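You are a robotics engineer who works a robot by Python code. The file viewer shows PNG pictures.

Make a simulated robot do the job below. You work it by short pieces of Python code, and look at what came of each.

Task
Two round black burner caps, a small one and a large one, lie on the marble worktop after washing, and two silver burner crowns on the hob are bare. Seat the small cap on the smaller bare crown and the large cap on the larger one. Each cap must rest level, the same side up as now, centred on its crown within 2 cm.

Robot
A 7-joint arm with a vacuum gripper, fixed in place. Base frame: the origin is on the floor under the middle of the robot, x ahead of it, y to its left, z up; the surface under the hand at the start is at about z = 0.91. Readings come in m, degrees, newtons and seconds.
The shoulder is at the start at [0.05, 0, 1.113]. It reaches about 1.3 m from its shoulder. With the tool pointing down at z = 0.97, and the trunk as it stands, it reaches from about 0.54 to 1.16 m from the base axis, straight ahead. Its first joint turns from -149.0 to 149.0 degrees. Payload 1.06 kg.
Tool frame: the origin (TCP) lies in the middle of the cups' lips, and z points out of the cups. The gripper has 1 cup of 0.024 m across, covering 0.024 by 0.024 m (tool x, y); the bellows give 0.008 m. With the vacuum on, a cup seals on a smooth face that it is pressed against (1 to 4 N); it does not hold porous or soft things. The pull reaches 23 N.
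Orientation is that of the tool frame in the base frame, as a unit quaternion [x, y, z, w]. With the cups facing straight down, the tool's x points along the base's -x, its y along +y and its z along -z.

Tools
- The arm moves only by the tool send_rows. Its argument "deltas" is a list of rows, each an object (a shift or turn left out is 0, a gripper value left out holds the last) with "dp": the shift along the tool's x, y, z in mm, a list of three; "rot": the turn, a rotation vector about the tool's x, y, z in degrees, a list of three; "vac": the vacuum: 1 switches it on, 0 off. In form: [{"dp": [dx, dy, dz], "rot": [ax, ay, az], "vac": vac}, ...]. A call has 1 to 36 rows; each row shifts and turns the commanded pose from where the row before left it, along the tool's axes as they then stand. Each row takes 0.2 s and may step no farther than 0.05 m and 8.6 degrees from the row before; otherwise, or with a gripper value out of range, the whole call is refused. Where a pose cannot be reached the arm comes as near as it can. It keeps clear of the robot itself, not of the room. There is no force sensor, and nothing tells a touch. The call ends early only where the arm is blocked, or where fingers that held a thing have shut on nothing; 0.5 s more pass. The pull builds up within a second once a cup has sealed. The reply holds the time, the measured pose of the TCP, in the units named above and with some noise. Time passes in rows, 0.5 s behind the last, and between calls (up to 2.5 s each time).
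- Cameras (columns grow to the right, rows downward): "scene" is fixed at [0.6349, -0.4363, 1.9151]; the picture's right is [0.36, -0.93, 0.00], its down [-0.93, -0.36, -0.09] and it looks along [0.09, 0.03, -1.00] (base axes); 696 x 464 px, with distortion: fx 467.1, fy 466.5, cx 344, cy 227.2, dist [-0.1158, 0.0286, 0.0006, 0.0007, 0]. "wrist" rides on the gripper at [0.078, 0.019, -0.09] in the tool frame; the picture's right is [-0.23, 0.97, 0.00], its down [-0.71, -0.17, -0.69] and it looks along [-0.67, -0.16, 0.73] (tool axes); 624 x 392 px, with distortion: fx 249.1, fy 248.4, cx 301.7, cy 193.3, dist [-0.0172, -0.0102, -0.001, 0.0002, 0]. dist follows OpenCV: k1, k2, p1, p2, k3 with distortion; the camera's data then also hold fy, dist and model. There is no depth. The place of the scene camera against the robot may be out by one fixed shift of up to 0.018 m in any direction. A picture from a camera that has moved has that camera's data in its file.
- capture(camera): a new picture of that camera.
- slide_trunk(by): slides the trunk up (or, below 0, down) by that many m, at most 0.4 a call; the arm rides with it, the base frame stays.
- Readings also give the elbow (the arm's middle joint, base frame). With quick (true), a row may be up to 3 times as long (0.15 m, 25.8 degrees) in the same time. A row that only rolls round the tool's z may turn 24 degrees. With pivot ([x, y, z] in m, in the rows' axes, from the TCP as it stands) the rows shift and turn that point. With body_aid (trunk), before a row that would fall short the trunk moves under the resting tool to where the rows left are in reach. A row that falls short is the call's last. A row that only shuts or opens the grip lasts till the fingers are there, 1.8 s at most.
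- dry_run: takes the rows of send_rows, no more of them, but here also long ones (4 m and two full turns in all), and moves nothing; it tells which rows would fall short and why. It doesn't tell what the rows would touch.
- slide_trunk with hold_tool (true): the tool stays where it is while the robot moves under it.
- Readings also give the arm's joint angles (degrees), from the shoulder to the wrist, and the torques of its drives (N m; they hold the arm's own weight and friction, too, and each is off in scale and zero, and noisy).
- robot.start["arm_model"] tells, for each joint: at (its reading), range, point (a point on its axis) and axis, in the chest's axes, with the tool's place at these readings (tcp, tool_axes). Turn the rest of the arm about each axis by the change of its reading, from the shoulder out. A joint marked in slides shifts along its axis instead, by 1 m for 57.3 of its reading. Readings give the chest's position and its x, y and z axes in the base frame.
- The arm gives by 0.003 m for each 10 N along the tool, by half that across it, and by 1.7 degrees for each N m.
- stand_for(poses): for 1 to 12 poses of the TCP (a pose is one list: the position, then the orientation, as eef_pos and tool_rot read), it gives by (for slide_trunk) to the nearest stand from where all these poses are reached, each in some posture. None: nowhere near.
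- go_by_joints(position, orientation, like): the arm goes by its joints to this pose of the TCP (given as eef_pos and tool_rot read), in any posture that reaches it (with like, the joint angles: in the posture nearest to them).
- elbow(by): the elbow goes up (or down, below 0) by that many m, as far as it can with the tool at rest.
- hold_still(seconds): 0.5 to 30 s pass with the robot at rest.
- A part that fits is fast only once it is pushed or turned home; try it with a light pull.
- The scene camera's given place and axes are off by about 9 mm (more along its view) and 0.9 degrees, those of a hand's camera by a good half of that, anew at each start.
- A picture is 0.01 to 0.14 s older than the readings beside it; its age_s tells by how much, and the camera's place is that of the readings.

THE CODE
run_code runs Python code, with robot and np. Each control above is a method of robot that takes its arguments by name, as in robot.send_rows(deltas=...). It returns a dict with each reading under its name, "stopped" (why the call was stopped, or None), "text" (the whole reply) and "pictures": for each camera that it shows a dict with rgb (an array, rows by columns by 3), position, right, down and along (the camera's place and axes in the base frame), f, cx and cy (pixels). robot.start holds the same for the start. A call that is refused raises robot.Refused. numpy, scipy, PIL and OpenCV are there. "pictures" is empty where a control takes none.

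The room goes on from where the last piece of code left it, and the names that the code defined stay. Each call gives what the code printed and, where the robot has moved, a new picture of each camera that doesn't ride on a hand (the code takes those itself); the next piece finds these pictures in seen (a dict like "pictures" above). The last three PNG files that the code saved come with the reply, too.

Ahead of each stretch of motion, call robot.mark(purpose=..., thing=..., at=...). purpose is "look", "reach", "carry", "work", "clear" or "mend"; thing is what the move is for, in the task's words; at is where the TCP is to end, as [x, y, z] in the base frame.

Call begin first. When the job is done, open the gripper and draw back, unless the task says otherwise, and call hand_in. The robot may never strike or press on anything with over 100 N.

Request:
begin()

```text
The code runs in /workdir/runs/start0.
clock: 0.0
eef_pos: [0.925, -0.1665, 1.1621]
tool_rot: [-0.001, 1.0, 0.0, -0.001]
joint angles: [10.8, 105.2, 11.7, 13.6, 0.0, -105.2, -10.8]
joint torques: [-0.78, 22.91, 8.89, 5.56, -0.09, 0.0, 0.29]
elbow: [0.8301, -0.1479, 1.3293]
trunk travel left (down, up): [-0.608, 0.102]
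chest position: [0.0006, -0.0001, 1.1141]
chest axes: [[1.0, 0.0002, 0.0], [-0.0002, 1.0, 0.0], [0.0, 0.0, 1.0]]
at 0 s; pictures: scene
```

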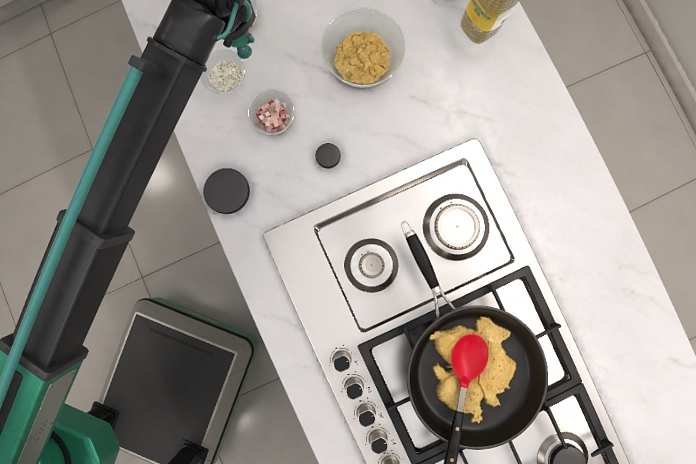

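```python
import numpy as np, cv2
from PIL import Image
s=robot.start
print({k:v for k,v in s.items() if k not in('pictures',)})
for c,p in s['pictures'].items():
    print(c,{k:v for k,v in p.items() if k!='rgb'})
sc=robot.capture(camera='scene')['pictures']['scene']
w=robot.capture(camera='wrist')
print(w['text'])
w0=w['pictures']['wrist']
print({k:v for k,v in w0.items() if k!='rgb'})
Image.fromarray(w0['rgb']).resize((1248,784),Image.LANCZOS).save('w0.png')
Image.fromarray(sc['rgb'][110:340,180:530]).resize((1400,920),Image.LANCZOS).save('s0.png')
```

```text
{'stopped': None, 'text': 'clock: 0.0\neef_pos: [0.925, -0.1665, 1.1621]\ntool_rot: [-0.001, 1.0, 0.0, -0.001]\njoint angles: [10.8, 105.2, 11.7, 13.6, 0.0, -105.2, -10.8]\njoint torques: [-0.78, 22.91, 8.89, 5.56, -0.09, 0.0, 0.29]\nelbow: [0.8301, -0.1479, 1.3293]\ntrunk travel left (down, up): [-0.608, 0.102]\nchest position: [0.0006, -0.0001, 1.1141]\nchest axes: [[1.0, 0.0002, 0.0], [-0.0002, 1.0, 0.0], [0.0, 0.0, 1.0]]', 'clock': 0.0, 'eef_pos': [0.925, -0.1665, 1.1621], 'tool_rot': [-0.001, 1.0, 0.0, -0.001], 'joint angles': [10.8, 105.2, 11.7, 13.6, 0.0, -105.2, -10.8], 'joint torques': [-0.78, 22.91, 8.89, 5.56, -0.09, 0.0, 0.29], 'elbow': [0.8301, -0.1479, 1.3293], 'trunk travel left (down, up)': [-0.608, 0.102], 'chest position': [0.0006, -0.0001, 1.1141], 'chest axes': [[1.0, 0.0002, 0.0], [-0.0002, 1.0, 0.0], [0.0, 0.0, 1.0]], 'arm_model': {'at': [10.77, 105.23, 11.7, 13.65, 0.01, -105.23, -10.76], 'range': [[-147.0, 147.0], [38.0, 138.0], [0.0, 18.0], [0.0, 18.0], [-164.0, 164.0], [-115.0, 115.0], [-172.0, 172.0]], 'point': [[0.05, 0.0, -0.1299], [0.05, 0.0, 0.0001], [0.5848, -0.1017, 0.1483], [0.8296, -0.1483, 0.2161], [0.8296, -0.1483, 0.2161], [0.9244, -0.1663, 0.2423], [0.9244, -0.1663, 0.1773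]], 'axis': [[0.0, 0.0, -1.0], [-0.1868, -0.9824, 0.0], [0.9479, -0.1803, 0.2626], [0.9479, -0.1803, 0.2626], [0.9479, -0.1803, 0.2626], [-0.1868, -0.9824, -0.0001], [0.0, 0.0001, -1.0]], 'slides': [False, False, True, True, False, False, False], 'tcp': [0.9244, -0.1663, 0.0493], 'tool_axes': [[-1.0, 0.0, 0.0], [0.0, 1.0, 0.0001], [0.0, 0.0001, -1.0]]}}
scene {'position': array([ 0.6349, -0.4363,  1.9151]), 'right': array([ 0.3577, -0.9338,  0.    ]), 'down': array([-0.9296, -0.3561, -0.0945]), 'along': array([ 0.0883,  0.0338, -0.9955]), 'f': 467.1, 'cx': 344.0, 'cy': 227.2, 'fy': 466.5, 'dist': array([-0.1158,  0.0286,  0.0006,  0.0007,  0.    ]), 'model': 'radial', 'age_s': 0.046}
wrist {'position': array([ 0.8449, -0.1462,  1.2509]), 'right': array([0.2345, 0.9721, 0.001 ]), 'down': array([ 0.7085, -0.1717,  0.6845]), 'along': array([ 0.6656, -0.1598, -0.729 ]), 'f': 249.1, 'cx': 301.7, 'cy': 193.3, 'fy': 248.4, 'dist': array([-0.0172, -0.0102, -0.001 ,  0.0002,  0.    ]), 'model': 'radial', 'age_s': 0.053}
taken
{'position': array([ 0.8449, -0.1462,  1.2509]), 'right': array([0.2345, 0.9721, 0.001 ]), 'down': array([ 0.7085, -0.1717,  0.6845]), 'along': array([ 0.6656, -0.1598, -0.729 ]), 'f': 249.1, 'cx': 301.7, 'cy': 193.3, 'fy': 248.4, 'dist': array([-0.0172, -0.0102, -0.001 ,  0.0002,  0.    ]), 'model': 'radial', 'age_s': 0.053}
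at 0 s; pictures: w0.png, s0.png
```

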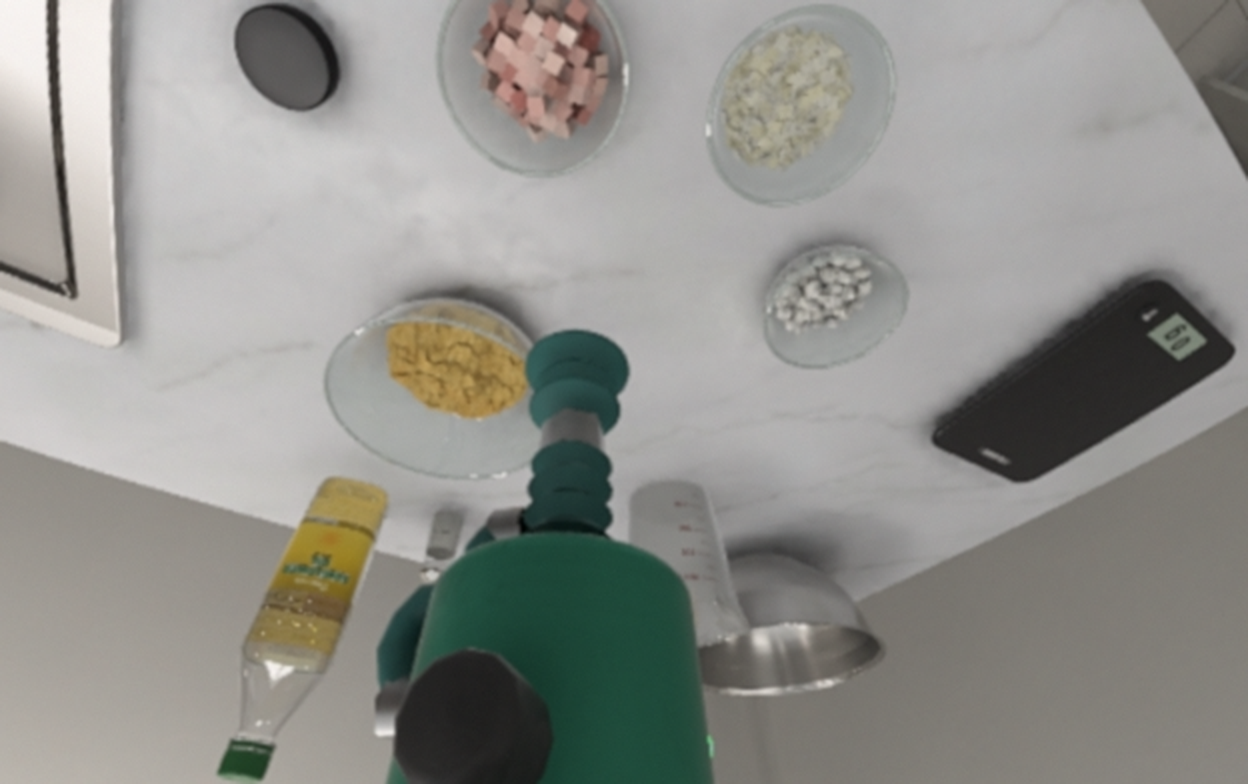

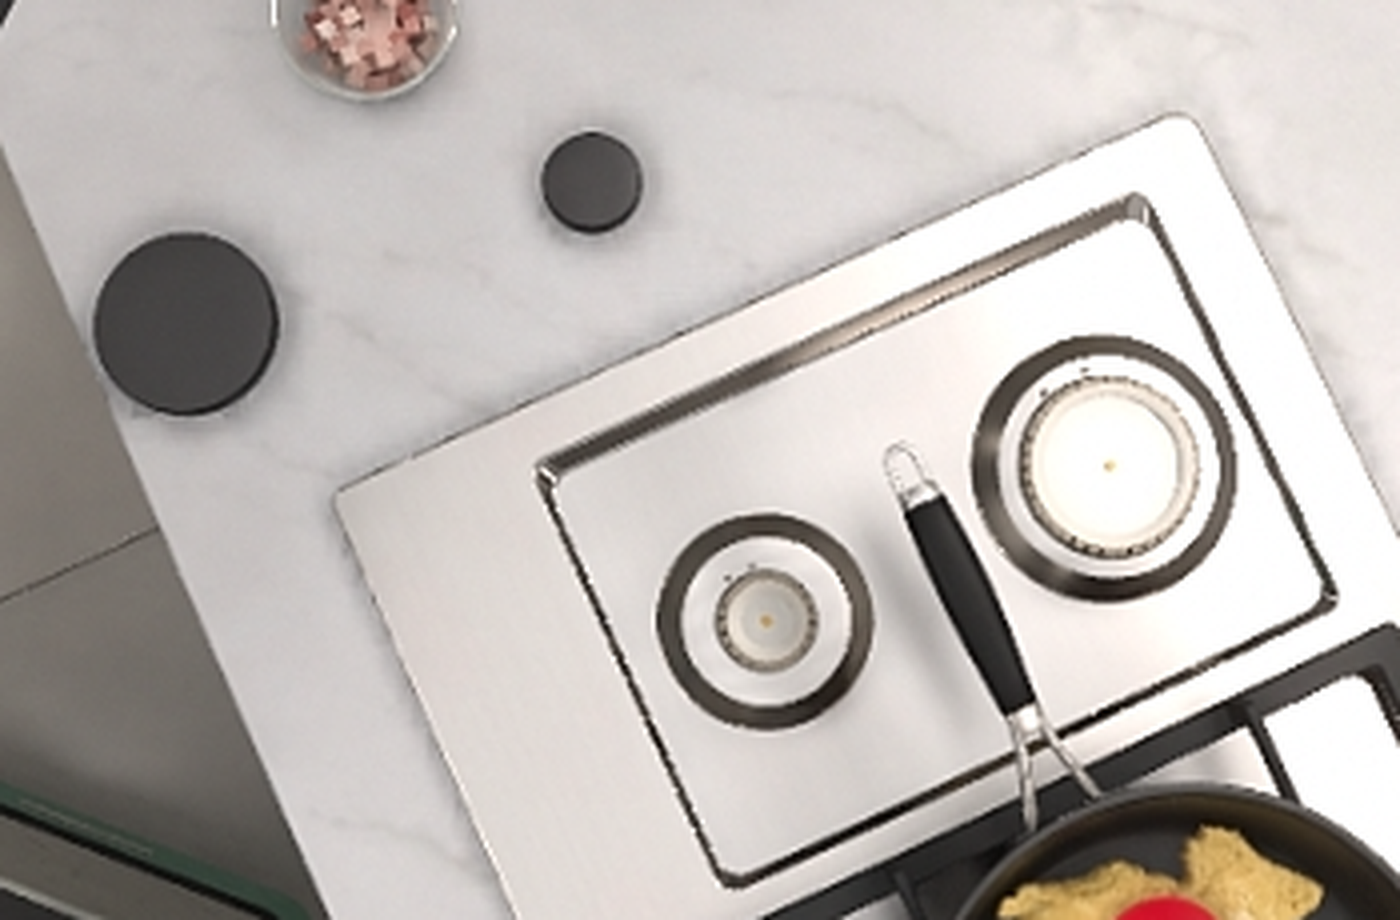

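```python
from scipy.spatial.transform import Rotation as R
from scipy.optimize import least_squares
def K(p): return np.array([[p['f'],0,p['cx']],[0,p['fy'],p['cy']],[0,0,1.]])
def A(p): return np.array([p['right'],p['down'],p['along']]).T
def rays(p,uv):
    uv=np.array(uv,float).reshape(-1,1,2)
    n=cv2.undistortPointsIter(uv,K(p),np.array(p['dist']),None,None,(3,50,1e-9)).reshape(-1,2)
    return np.c_[n,np.ones(len(n))]@A(p).T
def onz(p,uv,z):
    d=rays(p,uv); o=np.array(p['position'])
    return o+d*((z-o[2])/d[:,2])[:,None]
def proj(p,X):
    X=(np.array(X,float).reshape(-1,3)-p['position'])@A(p)
    return cv2.projectPoints(X,np.zeros(3),np.zeros(3),K(p),np.array(p['dist']))[0].reshape(-1,2)
def c(u,v): return ((u+.5)/4-.5+180,(v+.5)/4-.5+110)
for n,(u,v,r,z) in dict(small=(591,181,50,.92),large=(185,322,91,.92),cs=(766,621,51,.93),cl=(1110,466,90,.93),htip=(900,445,10,1.02),hbase=(1020,710,10,1.0)).items():
    P=onz(sc,[c(u,v),c(u-r,v),c(u+r,v)],z); print(n,P[0],np.linalg.norm(P[1]-P[2]))
for z in (.90,.91,.92,.93): print(z,onz(w0,[(283/2,59/2)],z),onz(sc,[c(591,181)],z), onz(w0,[(120/2,345/2)],z),onz(sc,[c(1187,113)],z))
print(proj(w0,s['eef_pos']),proj(sc,s['eef_pos']))
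Image.fromarray(sc['rgb'][0:120,160:340]).resize((1080,720),Image.LANCZOS).save('s1.png')
```

```text
small [ 0.85822608 -0.31196555  0.92      ] 0.054499236769254986
large [ 0.70701984 -0.13351178  0.92      ] 0.10055622001965676
cs [ 0.66823667 -0.48467169  0.93      ] 0.05369800751988621
cl [ 0.810749   -0.62726814  0.93      ] 0.09723594168451084
htip [ 0.76764305 -0.51081442  1.02      ] 0.009688546432508615
hbase [ 0.66941708 -0.61283301  1.        ] 0.009856395066326412
0.9 [[ 0.85497171 -0.34769337  0.9       ]] [[ 0.86271459 -0.30946662  0.9       ]] [[ 1.01015869 -0.64280474  0.9       ]] [[ 1.02080802 -0.60791472  0.9       ]]
0.91 [[ 0.85468469 -0.34195118  0.91      ]] [[ 0.86047034 -0.31071608  0.91      ]] [[ 1.00544912 -0.62865243  0.91      ]] [[ 1.01700635 -0.6062241   0.91      ]]
0.92 [[ 0.85439766 -0.33620899  0.92      ]] [[ 0.85822608 -0.31196555  0.92      ]] [[ 1.00073955 -0.61450011  0.92      ]] [[ 1.01320467 -0.60453348  0.92      ]]
0.93 [[ 0.85411064 -0.33046681  0.93      ]] [[ 0.85598182 -0.31321502  0.93      ]] [[ 0.99602999 -0.6003478   0.93      ]] [[ 1.009403   -0.60284286  0.93      ]]
[[299.56625041 192.17926758]] [[257.60857632  55.59092367]]
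at 0 s; pictures: s1.png
```

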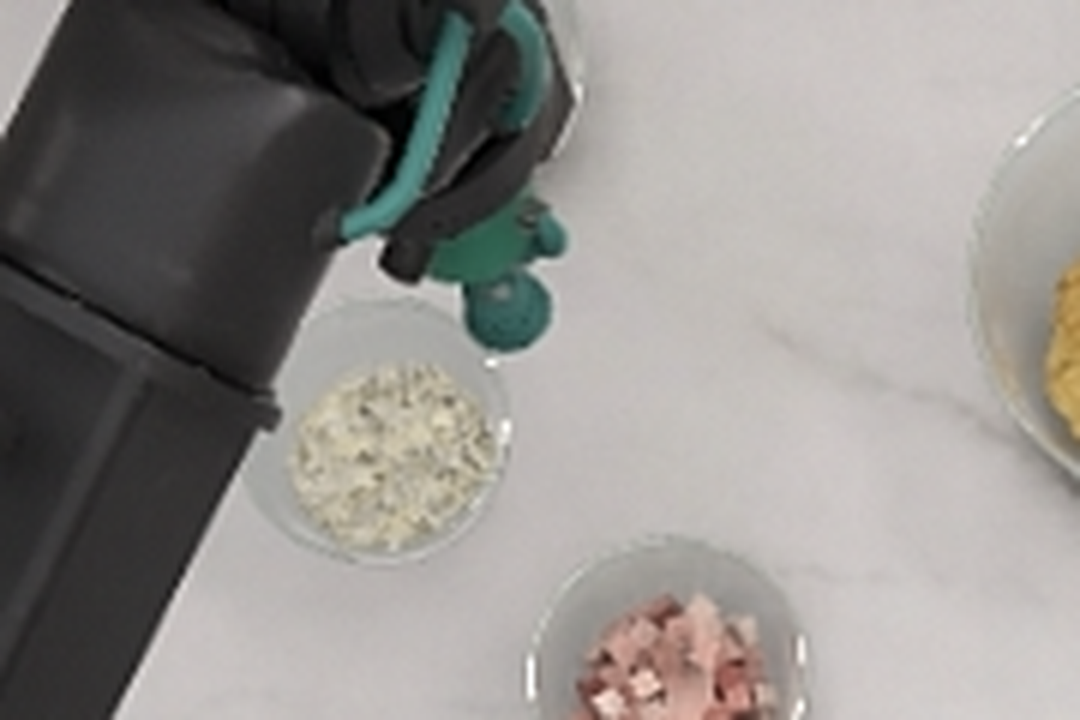

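```python
def cap(cam,n=4):
    ps=[robot.capture(camera=cam)['pictures'][cam] for _ in range(n)]
    p=dict(ps[-1]); p['rgb']=np.mean([q['rgb'].astype(float) for q in ps],0)
    for k in('position','right','down','along'): p[k]=np.mean([q[k] for q in ps],0)
    return p
def show(p,name,box=None,k=2,gam=1):
    im=p['rgb'] if box is None else p['rgb'][box[1]:box[3],box[0]:box[2]]
    im=255*(np.clip(im,0,255)/255.)**gam
    Image.fromarray(im.astype(np.uint8)).resize((im.shape[1]*k,im.shape[0]*k),Image.BICUBIC).save(name)
def Rdown(yaw): return R.from_euler('z',yaw,degrees=True)*R.from_quat([0,1,0,0])
S0=cap('scene'); W0=cap('wrist'); W0['tcp']=np.array(s['eef_pos']); W0['q']=s['tool_rot']
cmd={'p':np.array([0.9248,-0.1664,1.1625]),'yaw':0.}
def rows_for(P,Y):
    rows=[];p=cmd['p'];y=cmd['yaw']
    for q,w in zip(P,Y):
        rows.append({'dp':(Rdown(y).inv().apply(q-p)*1000).tolist(),'rot':[0,0,-(w-y)]}); p,y=q,w
    return rows
def plan(ctrl,yaw=None,v=0.16,n=None):
    # Bezier curve through control points, eased in and out
    from scipy.special import comb
    C=np.array([cmd['p']]+[np.array(x,float) for x in ctrl]); m=len(C)-1
    t=np.linspace(0,1,400)[:,None]
    B=sum(comb(m,i)*t**i*(1-t)**(m-i)*C[i] for i in range(m+1))
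    L=np.r_[0,np.cumsum(np.linalg.norm(np.diff(B,axis=0),axis=1))]
    n=n or max(3,int(np.ceil(L[-1]/v/0.2)))
    e=(1-np.cos(np.pi*np.arange(1,n+1)/n))/2
    P=np.array([np.interp(e*L[-1],L,B[:,i]) for i in range(3)]).T
    yaw=cmd['yaw'] if yaw is None else yaw
    return P,cmd['yaw']+(yaw-cmd['yaw'])*e
def go(P,Y,vac=None,extra=[]):
    rows=rows_for(P,Y)
    for i,v in (vac or {}).items(): rows[i]['vac']=v
    r=robot.send_rows(deltas=rows+extra)
    cmd['p']=P[-1].copy();cmd['yaw']=float(Y[-1])
    print(r['stopped'],cmd);print(r['text']); return r
def wcap(r):
    p=cap('wrist'); p['tcp']=np.array(r['eef_pos']); p['q']=r['tool_rot']; return p
P,Y=plan([[0.865,-0.32,1.12],[0.856,-0.337,1.0]])
print(robot.dry_run(deltas=rows_for(P,Y))['text'])
robot.mark(purpose='reach',thing='small burner cap',at=[0.856,-0.337,0.92])
r=go(P,Y)
W1=wcap(r); S1=cap('scene'); show(W1,'w1.png')
```

```text
every row is in reach
None {'p': array([ 0.856, -0.337,  1.   ]), 'yaw': 0.0}
clock: 2.2
eef_pos: [0.8564, -0.3362, 1.0]
tool_rot: [-0.001, 1.0, 0.0, -0.001]
joint angles: [22.7, 95.2, 10.4, 12.3, 0.0, -95.2, -22.7]
joint torques: [-1.11, 23.14, 3.78, 2.24, -0.12, -0.09, 0.44]
elbow: [0.7628, -0.2973, 1.1855]
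joints allow a turn about the tool's z of: [190.0, -150.0]
trunk travel left (down, up): [-0.608, 0.102]
chest position: [0.0007, -0.0001, 1.1141]
chest axes: [[1.0, 0.0, -0.0001], [0.0, 1.0, 0.0], [0.0001, 0.0, 1.0]]
at 2 s; pictures: scene, w1.png
```

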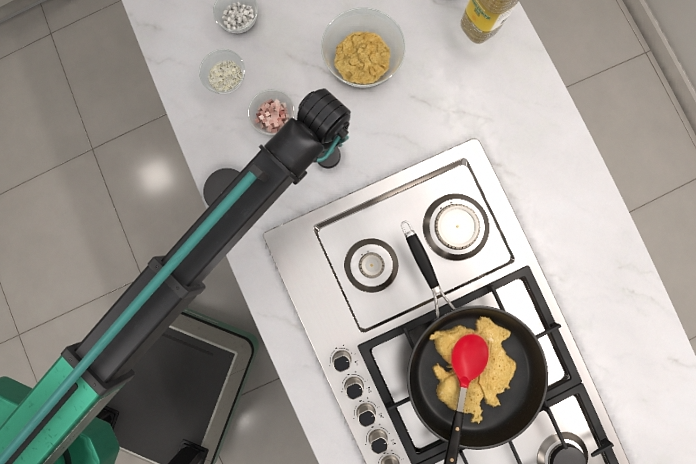

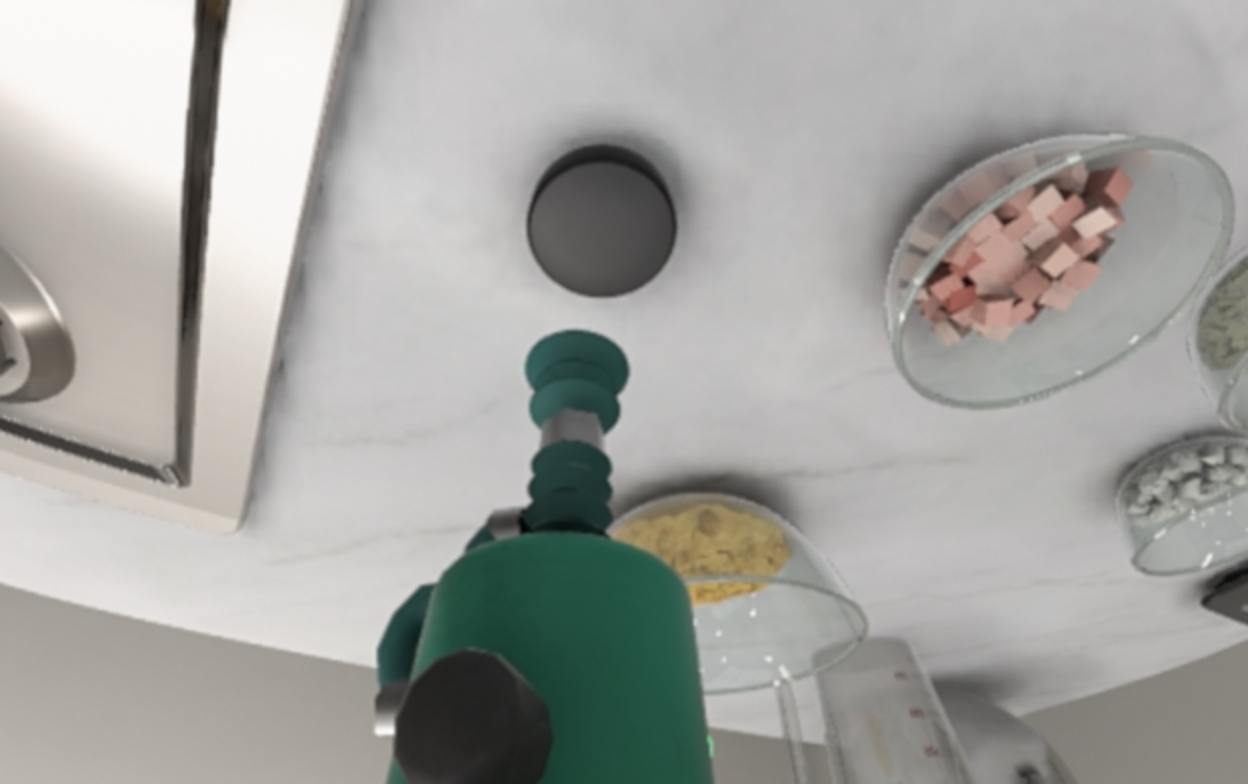

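```python
show(W1,'a.png',(240,60,360,230),6,0.6)
show(W0,'b.png',(100,0,190,70),10,0.6)
show(S0,'c.png',(225,30,265,70),20,0.7)
```

```text
at 2 s; pictures: a.png, b.png, c.png
```

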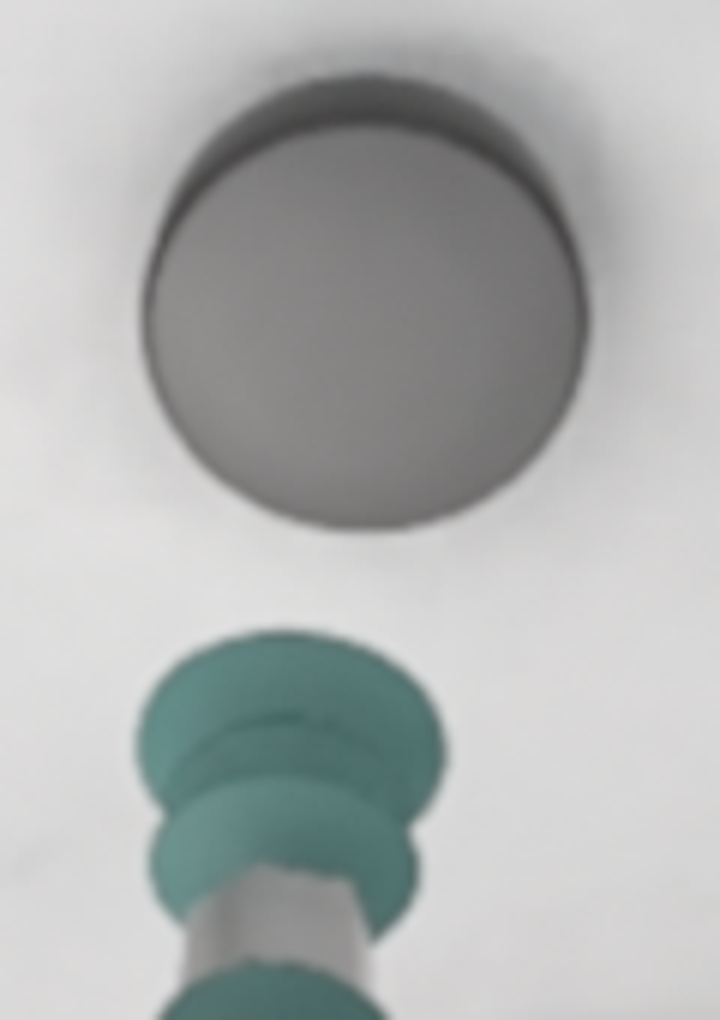

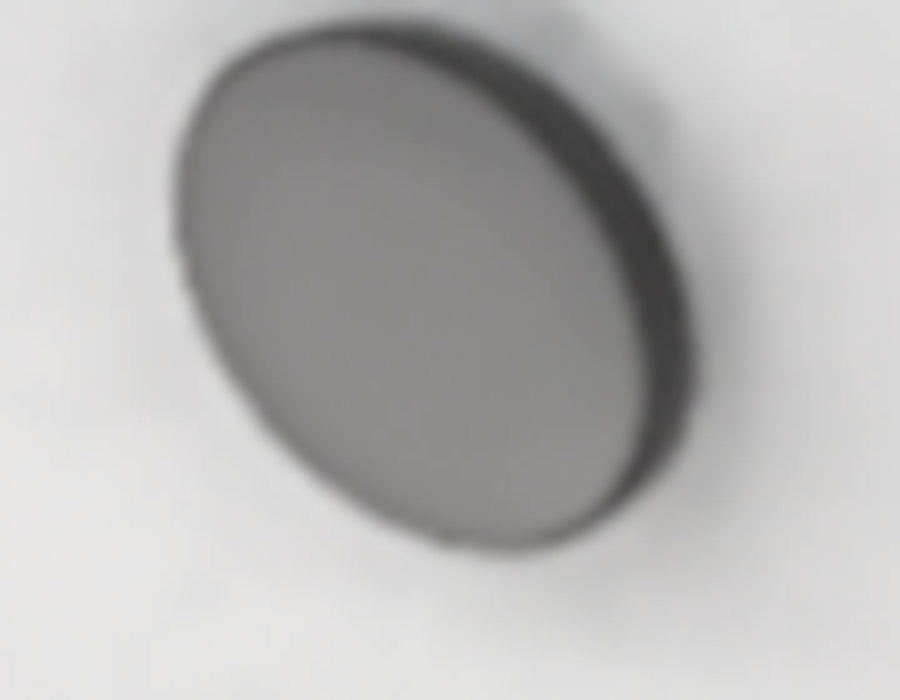

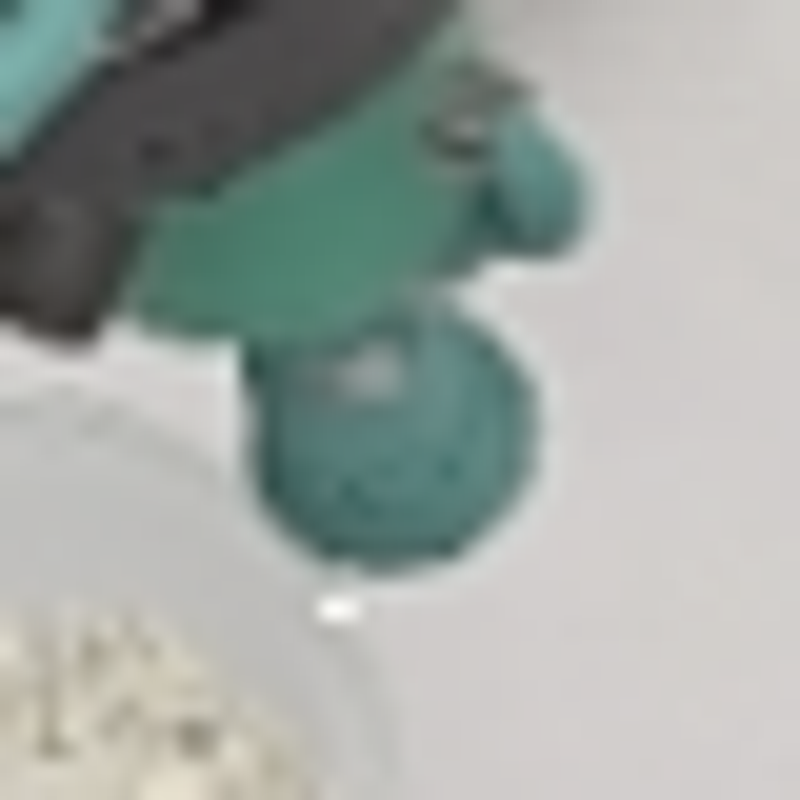

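```python
def Z(pts,x0,y0,k): return (np.array(pts,float).reshape(-1,2)+.5)/k-.5+[x0,y0]
def corr(p,d):
    q=dict(p); a=A(p); u,_,vt=np.linalg.svd(a); a=u@vt
    q['position']=np.array(p['position'])+a@d[:3]
    b=a@R.from_rotvec(d[3:]).as_matrix(); q['right'],q['down'],q['along']=b.T
    return q
def circres(p,uv,C,rad):
    X=onz(p,uv,C[2]); d=X-C; d/=np.linalg.norm(d,axis=1)[:,None]
    Q=C+rad*d; T=np.cross([0,0,1],d)
    a=proj(p,Q); t=proj(p,Q+1e-4*T)-a; t/=np.linalg.norm(t,axis=1)[:,None]
    e=uv-a; return e[:,0]*t[:,1]-e[:,1]*t[:,0]
pics={'S0':S0,'W0':W0,'W1':W1}
par={'w':np.zeros(6),'s':np.zeros(6),'small':np.array([.856,-.337,.92,.027]),'th':np.array([.01]),
     'hc':np.array([1.0,-.62,.915]),'ic':np.array([.96,-.61,.912])}
fs={'small':lambda v:(v['small'][:3],v['small'][3]),
    'smallb':lambda v:(v['small'][:3]-[0,0,v['th'][0]],v['small'][3]),
    'cup0':lambda v:(W0['tcp'],.012),'cup1':lambda v:(W1['tcp'],.012)}
cobs=[('W1','small',Z([(142,330),(165,420),(230,492),(300,522),(370,531),(450,517),(520,472),(570,400),(589,325)],240,60,6),.4),
('W1','small',Z([(365,121),(260,146),(470,146),(185,212),(545,208)],240,60,6),.7),
('W1','smallb',Z([(365,73),(290,87),(225,126),(440,85),(505,122)],240,60,6),.6),
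('W0','small',Z([(172,200),(190,295),(250,410),(340,497),(430,540),(510,553),(200,100),(250,50),(645,370),(590,210),(490,95),(625,480)],100,0,10),.4),
('W0','smallb',Z([(697,370),(670,250),(600,135),(510,55)],100,0,10),.5),
('S0','small',np.array([c(541,182),c(591,132),c(640,181),c(591,229),c(556,147),c(626,146)]),.4),
('W1','cup1',Z([(138,745),(160,688),(215,645),(285,630),(360,644),(420,690),(447,755),(430,805),(152,797)],240,60,6),.6),
('S0','cup0',Z([(250,450),(290,538),(385,577),(480,540),(538,435),(505,340)],225,30,20),.4)]
pobs=[('W0','hc',Z([(117,344)],0,0,2),1),('W1','hc',Z([(237,530)],0,0,2),1),('S0','hc',np.array([c(1188,115)]),.7),
('W0','ic',Z([(68,290)],0,0,2),1),('W1','ic',Z([(175,477)],0,0,2),1.5),('S0','ic',np.array([c(1138,207)]),.7)]
priors=[]
def solve(verbose=True):
    global par
    keys=list(par); sz=[len(par[k]) for k in keys]; idx=np.r_[0,np.cumsum(sz)]
    un=lambda x:{k:x[idx[i]:idx[i+1]] for i,k in enumerate(keys)}
    def f(x,parts=False):
        v=un(x); cams={n:corr(p,v['s' if n[0]=='S' else 'w']) for n,p in pics.items()}
        o=[v['w'][:3]/.004,v['w'][3:]/np.radians(.4),v['s'][:3]/.012,v['s'][3:]/np.radians(.7)]
        for n,k,uv,sg in cobs: o.append(circres(cams[n],uv,*fs[k](v))/sg)
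        for n,k,uv,sg in pobs: o.append((proj(cams[n],v[k][:3])-uv).ravel()/sg)
        for g in priors: o.append(np.atleast_1d(g(v)))
        return o if parts else np.concatenate(o)
    so=least_squares(f,np.concatenate([par[k] for k in keys]),x_scale=.001,loss='soft_l1',f_scale=2)
    par=un(so.x); sd=un(np.sqrt(np.diag(np.linalg.pinv(so.jac.T@so.jac))))
    for k in keys: print(k,np.round(par[k],4),'+-',np.round(sd[k],4))
    if verbose:
        for ob,e in zip(cobs+pobs,f(so.x,True)[4:]): print(ob[0],ob[1],np.round(np.sqrt(np.mean(e**2))*ob[3],2),end='; ')
solve()
```

```text
w [ 0.0076  0.0017  0.0042 -0.0027 -0.0043 -0.01  ] +- [0.0005 0.0005 0.0011 0.0046 0.0041 0.0026]
s [ 0.0084 -0.0061  0.0204 -0.0072  0.0107  0.0053] +- [0.0071 0.0073 0.0039 0.0071 0.0069 0.0051]
small [ 0.8614 -0.3329  0.9228  0.0259] +- [0.0009 0.0004 0.0013 0.0001]
th [0.0142] +- [0.0007]
hc [ 1.0118 -0.6208  0.9181] +- [0.0023 0.0024 0.0027]
ic [ 0.9534 -0.6121  0.9187] +- [0.0019 0.0023 0.0027]
W1 small 0.34; W1 small 0.54; W1 smallb 0.33; W0 small 0.17; W0 smallb 0.35; S0 small 0.23; W1 cup1 0.33; S0 cup0 0.16; W0 hc 1.16; W1 hc 0.84; S0 hc 0.28; W0 ic 0.23; W1 ic 0.29; S0 ic 0.07;
at 2 s; pictures: none, as the robot has not moved
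```

```python
robot.mark(purpose='reach',thing='small burner cap',at=[0.861,-0.3333,0.919])
P,Y=plan([[0.861,-0.3333,0.97],[0.861,-0.3333,0.95],[0.861,-0.3333,0.919]],n=6)
r=go(P,Y,vac={5:1},extra=[{'vac':1}]*2)
W2=wcap(r); show(W2,'w2.png'); show(W2,'a.png',(210,110,370,250),6,.6)
```

```text
None {'p': array([ 0.861 , -0.3333,  0.919 ]), 'yaw': 0.0}
clock: 4.0
eef_pos: [0.8611, -0.3315, 0.9207]
tool_rot: [-0.001, 1.0, 0.0, -0.001]
joint angles: [22.3, 90.0, 10.5, 12.2, 0.0, -90.0, -22.3]
joint torques: [-2.46, 7.96, 1.96, 0.27, 0.08, -0.18, 0.28]
elbow: [0.7676, -0.2946, 1.1136]
joints allow a turn about the tool's z of: [190.0, -150.0]
trunk travel left (down, up): [-0.608, 0.102]
chest position: [0.0003, -0.0, 1.1141]
chest axes: [[1.0, 0.0, 0.0003], [0.0, 1.0, -0.0001], [-0.0003, 0.0001, 1.0]]
at 4 s; pictures: scene, w2.png, a.png
```

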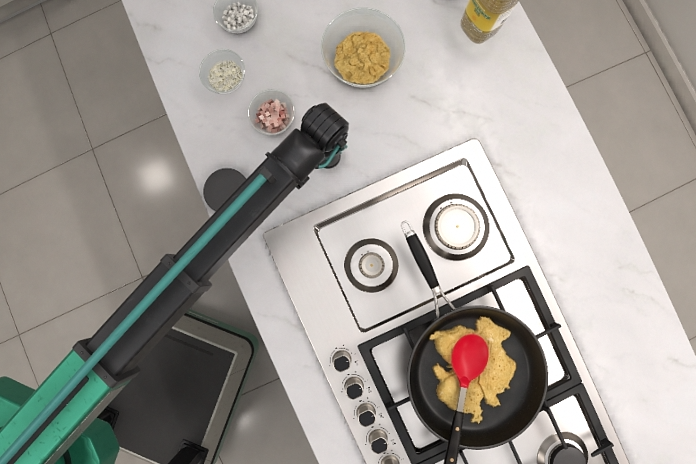

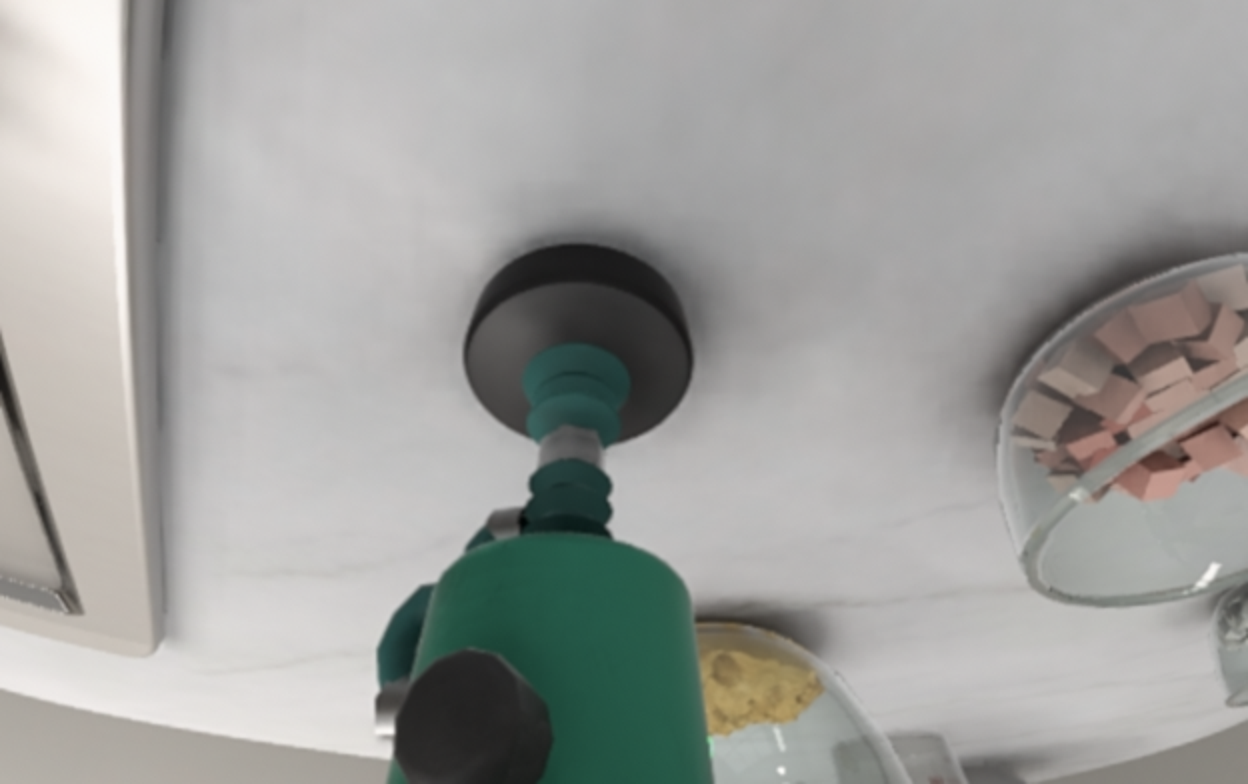

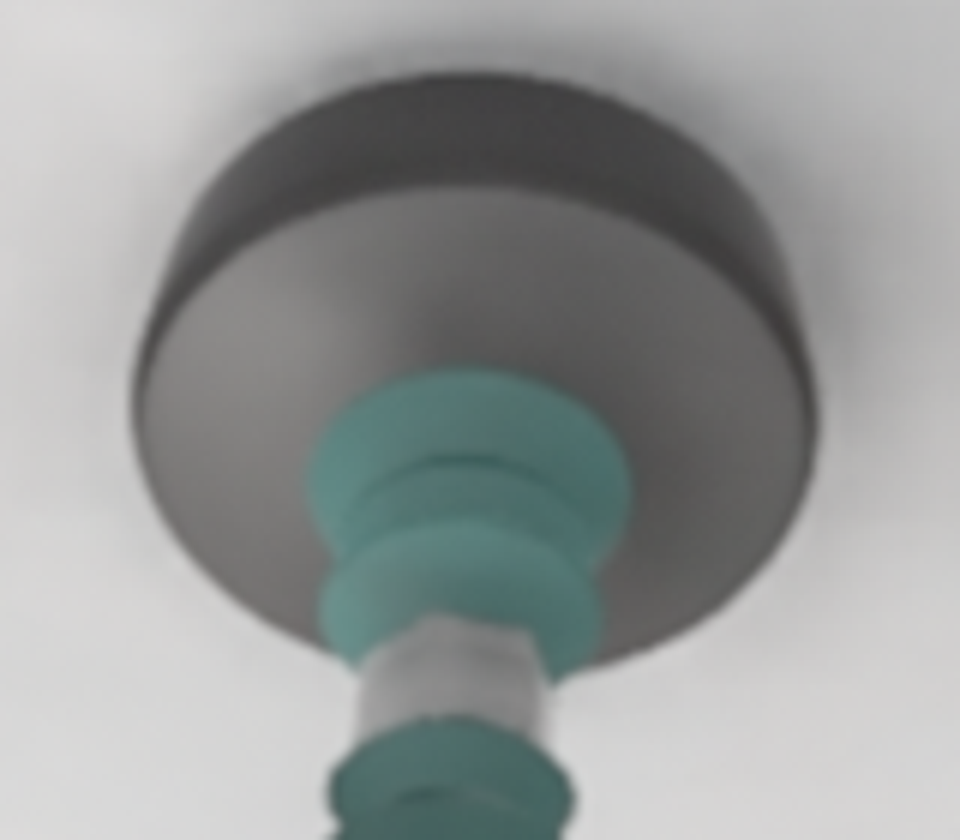

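```python
pics['W2']=W2
par['comp']=np.array([.004])
fs['cup2']=lambda v:(W2['tcp']+[0,0,v['comp'][0]],.012)
cobs+=[('W2','small',Z([(131,410),(150,500),(200,575),(270,632),(320,657),(620,667),(700,628),(770,560),(810,485),(820,420)],210,110,6),.5),
('W2','smallb',Z([(470,70),(360,88),(270,140),(590,90),(690,150)],210,110,6),.7),
('W2','cup2',Z([(308,480),(335,420),(395,380),(465,366),(540,380),(605,428),(633,495)],210,110,6),.6)]
pobs+=[('W2','hc',Z([(151,654)],0,0,2),1.5),('W2','ic',Z([(70,603)],0,0,2),2)]
solve()
S=corr(S0,par['s'])
for n,(u,v,rr,z) in dict(large=(185,322,91,.924),cs=(766,621,51,.935),cl=(1110,466,90,.935),htip=(900,445,10,1.02),hbase=(1020,710,10,1.0)).items():
    Q=onz(S,[c(u,v),c(u-rr,v),c(u+rr,v)],z); print(n,Q[0],np.linalg.norm(Q[1]-Q[2]))
show(S0,'a.png',(335,185,500,300),8,1.5)
```

```text
w [ 0.0061  0.002   0.0045 -0.0006  0.0063 -0.0084] +- [0.0003 0.0004 0.0011 0.0029 0.0019 0.0018]
s [ 0.0112 -0.0064  0.0232 -0.0059  0.0077  0.0017] +- [0.0068 0.007  0.0038 0.0067 0.0066 0.0046]
small [ 0.8625 -0.3318  0.921   0.0261] +- [0.0008 0.0003 0.001  0.0001]
th [0.015] +- [0.0006]
hc [ 1.0143 -0.6186  0.9155] +- [0.0018 0.0022 0.0018]
ic [ 0.9563 -0.6109  0.9145] +- [0.0015 0.0021 0.0019]
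comp [0.0042] +- [0.0003]
W1 small 1.06; W1 small 0.64; W1 smallb 0.48; W0 small 0.46; W0 smallb 0.5; S0 small 0.15; W1 cup1 0.53; S0 cup0 0.15; W2 small 1.1; W2 smallb 0.7; W2 cup2 0.74; W0 hc 1.33; W1 hc 0.26; S0 hc 0.34; W0 ic 0.52; W1 ic 1.45; S0 ic 0.06; W2 hc 0.95; W2 ic 0.6; large [ 0.71490924 -0.15881505  0.924     ] 0.09740592073678489
cs [ 0.67652286 -0.49954604  0.935     ] 0.05224491377200678
cl [ 0.81493198 -0.63873418  0.935     ] 0.09482584984019075
htip [ 0.77374088 -0.52463993  1.02      ] 0.009458484069275484
hbase [ 0.67770335 -0.62440963  1.        ] 0.009644980420103831
at 4 s; pictures: a.png
```

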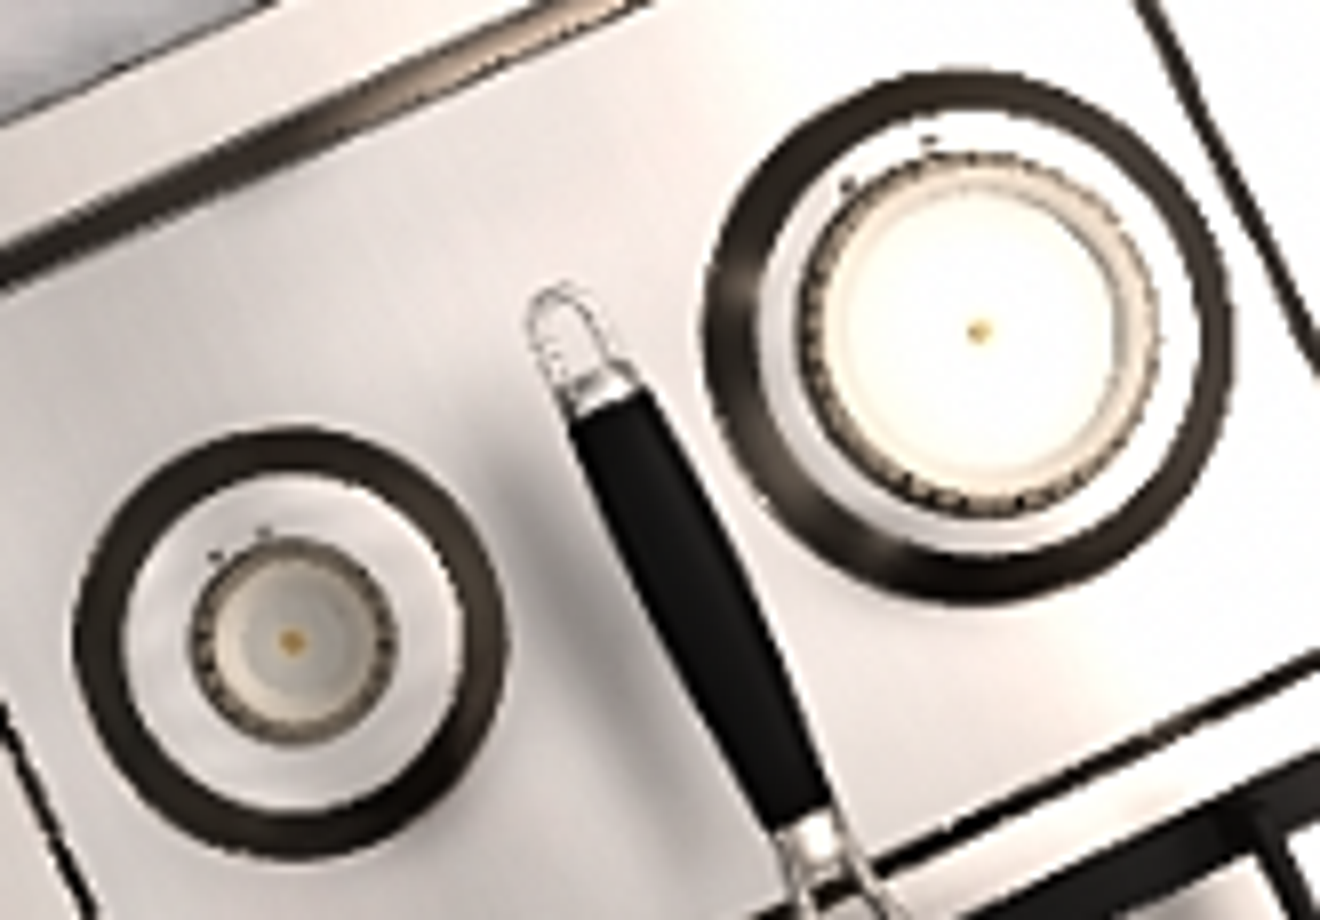

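```python
robot.mark(purpose='carry',thing='small burner cap',at=[0.6765,-0.4995,0.945])
P,Y=plan([[0.861,-0.3333,1.03],[0.83,-0.35,1.05],[0.69,-0.46,1.06],[0.6765,-0.4995,1.025]],n=12)
r=go(P,Y)
W3=wcap(r); show(W3,'w3.png'); show(W3,'a.png',(210,30,390,250),5,.8)
```

```text
None {'p': array([ 0.6765, -0.4995,  1.025 ]), 'yaw': 0.0}
clock: 6.7
eef_pos: [0.6757, -0.4999, 1.0236]
tool_rot: [-0.001, 1.0, 0.0, -0.001]
joint angles: [38.7, 97.4, 8.6, 10.2, 0.0, -97.4, -38.7]
joint torques: [-1.23, 3.61, 2.69, 0.56, -0.08, -0.01, 0.27]
elbow: [0.5965, -0.439, 1.2026]
joints allow a turn about the tool's z of: [210.0, -130.0]
trunk travel left (down, up): [-0.608, 0.102]
chest position: [0.0006, -0.0001, 1.1141]
chest axes: [[1.0, 0.0, 0.0], [0.0, 1.0, 0.0], [0.0, 0.0, 1.0]]
at 7 s; pictures: scene, w3.png, a.png
```

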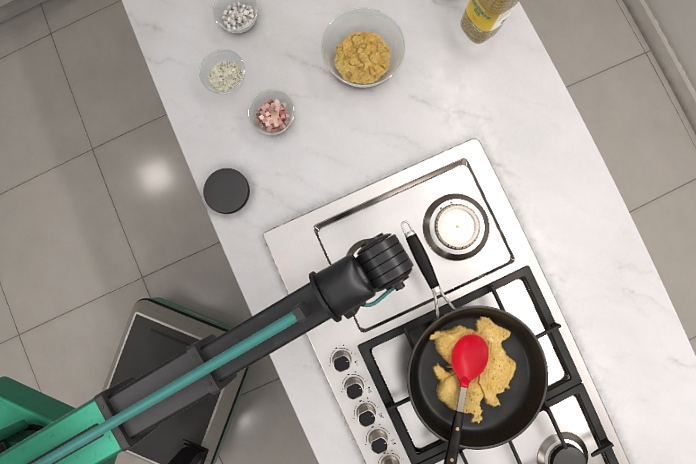

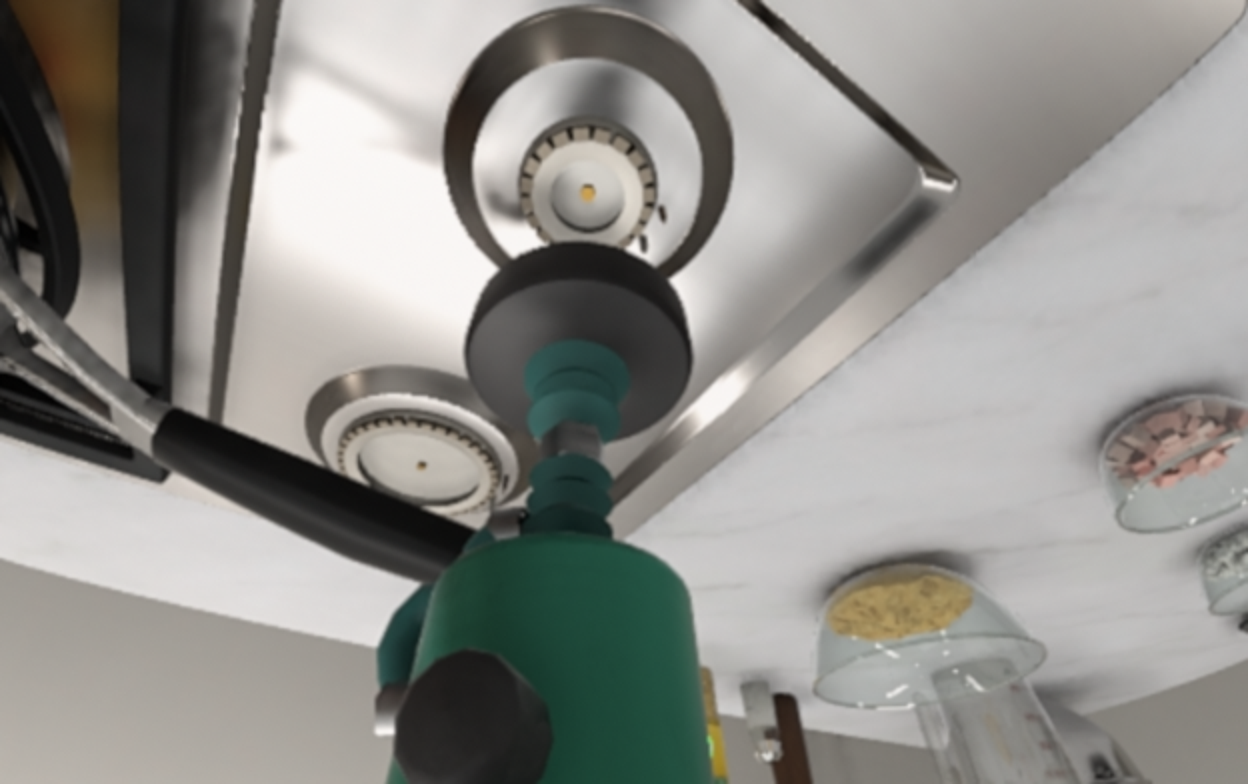

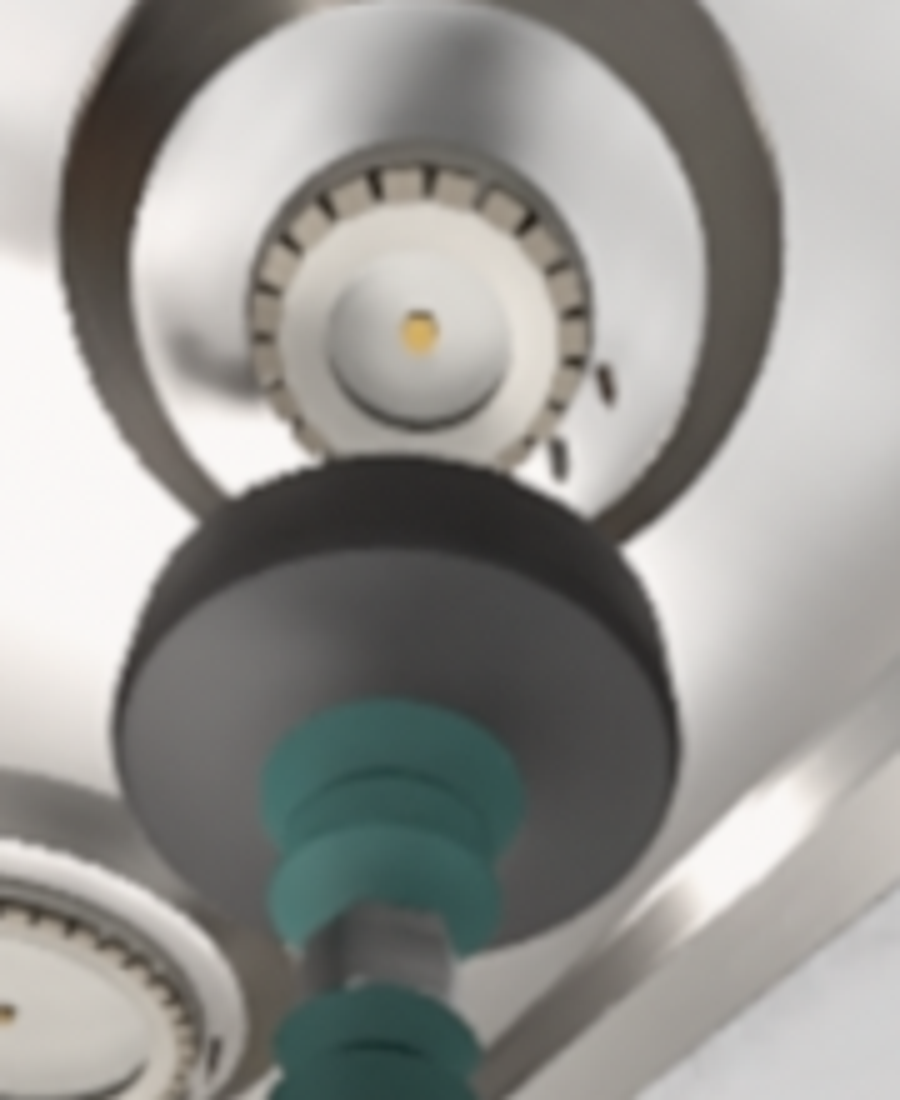

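```python
show(W3,'a.png',(215,0,375,140),7,.8)
show(W3,'b.png',(145,175,275,270),9,.8)
show(W3,'c.png',(250,50,340,130),12,1.2)
```

```text
at 7 s; pictures: a.png, b.png, c.png
```

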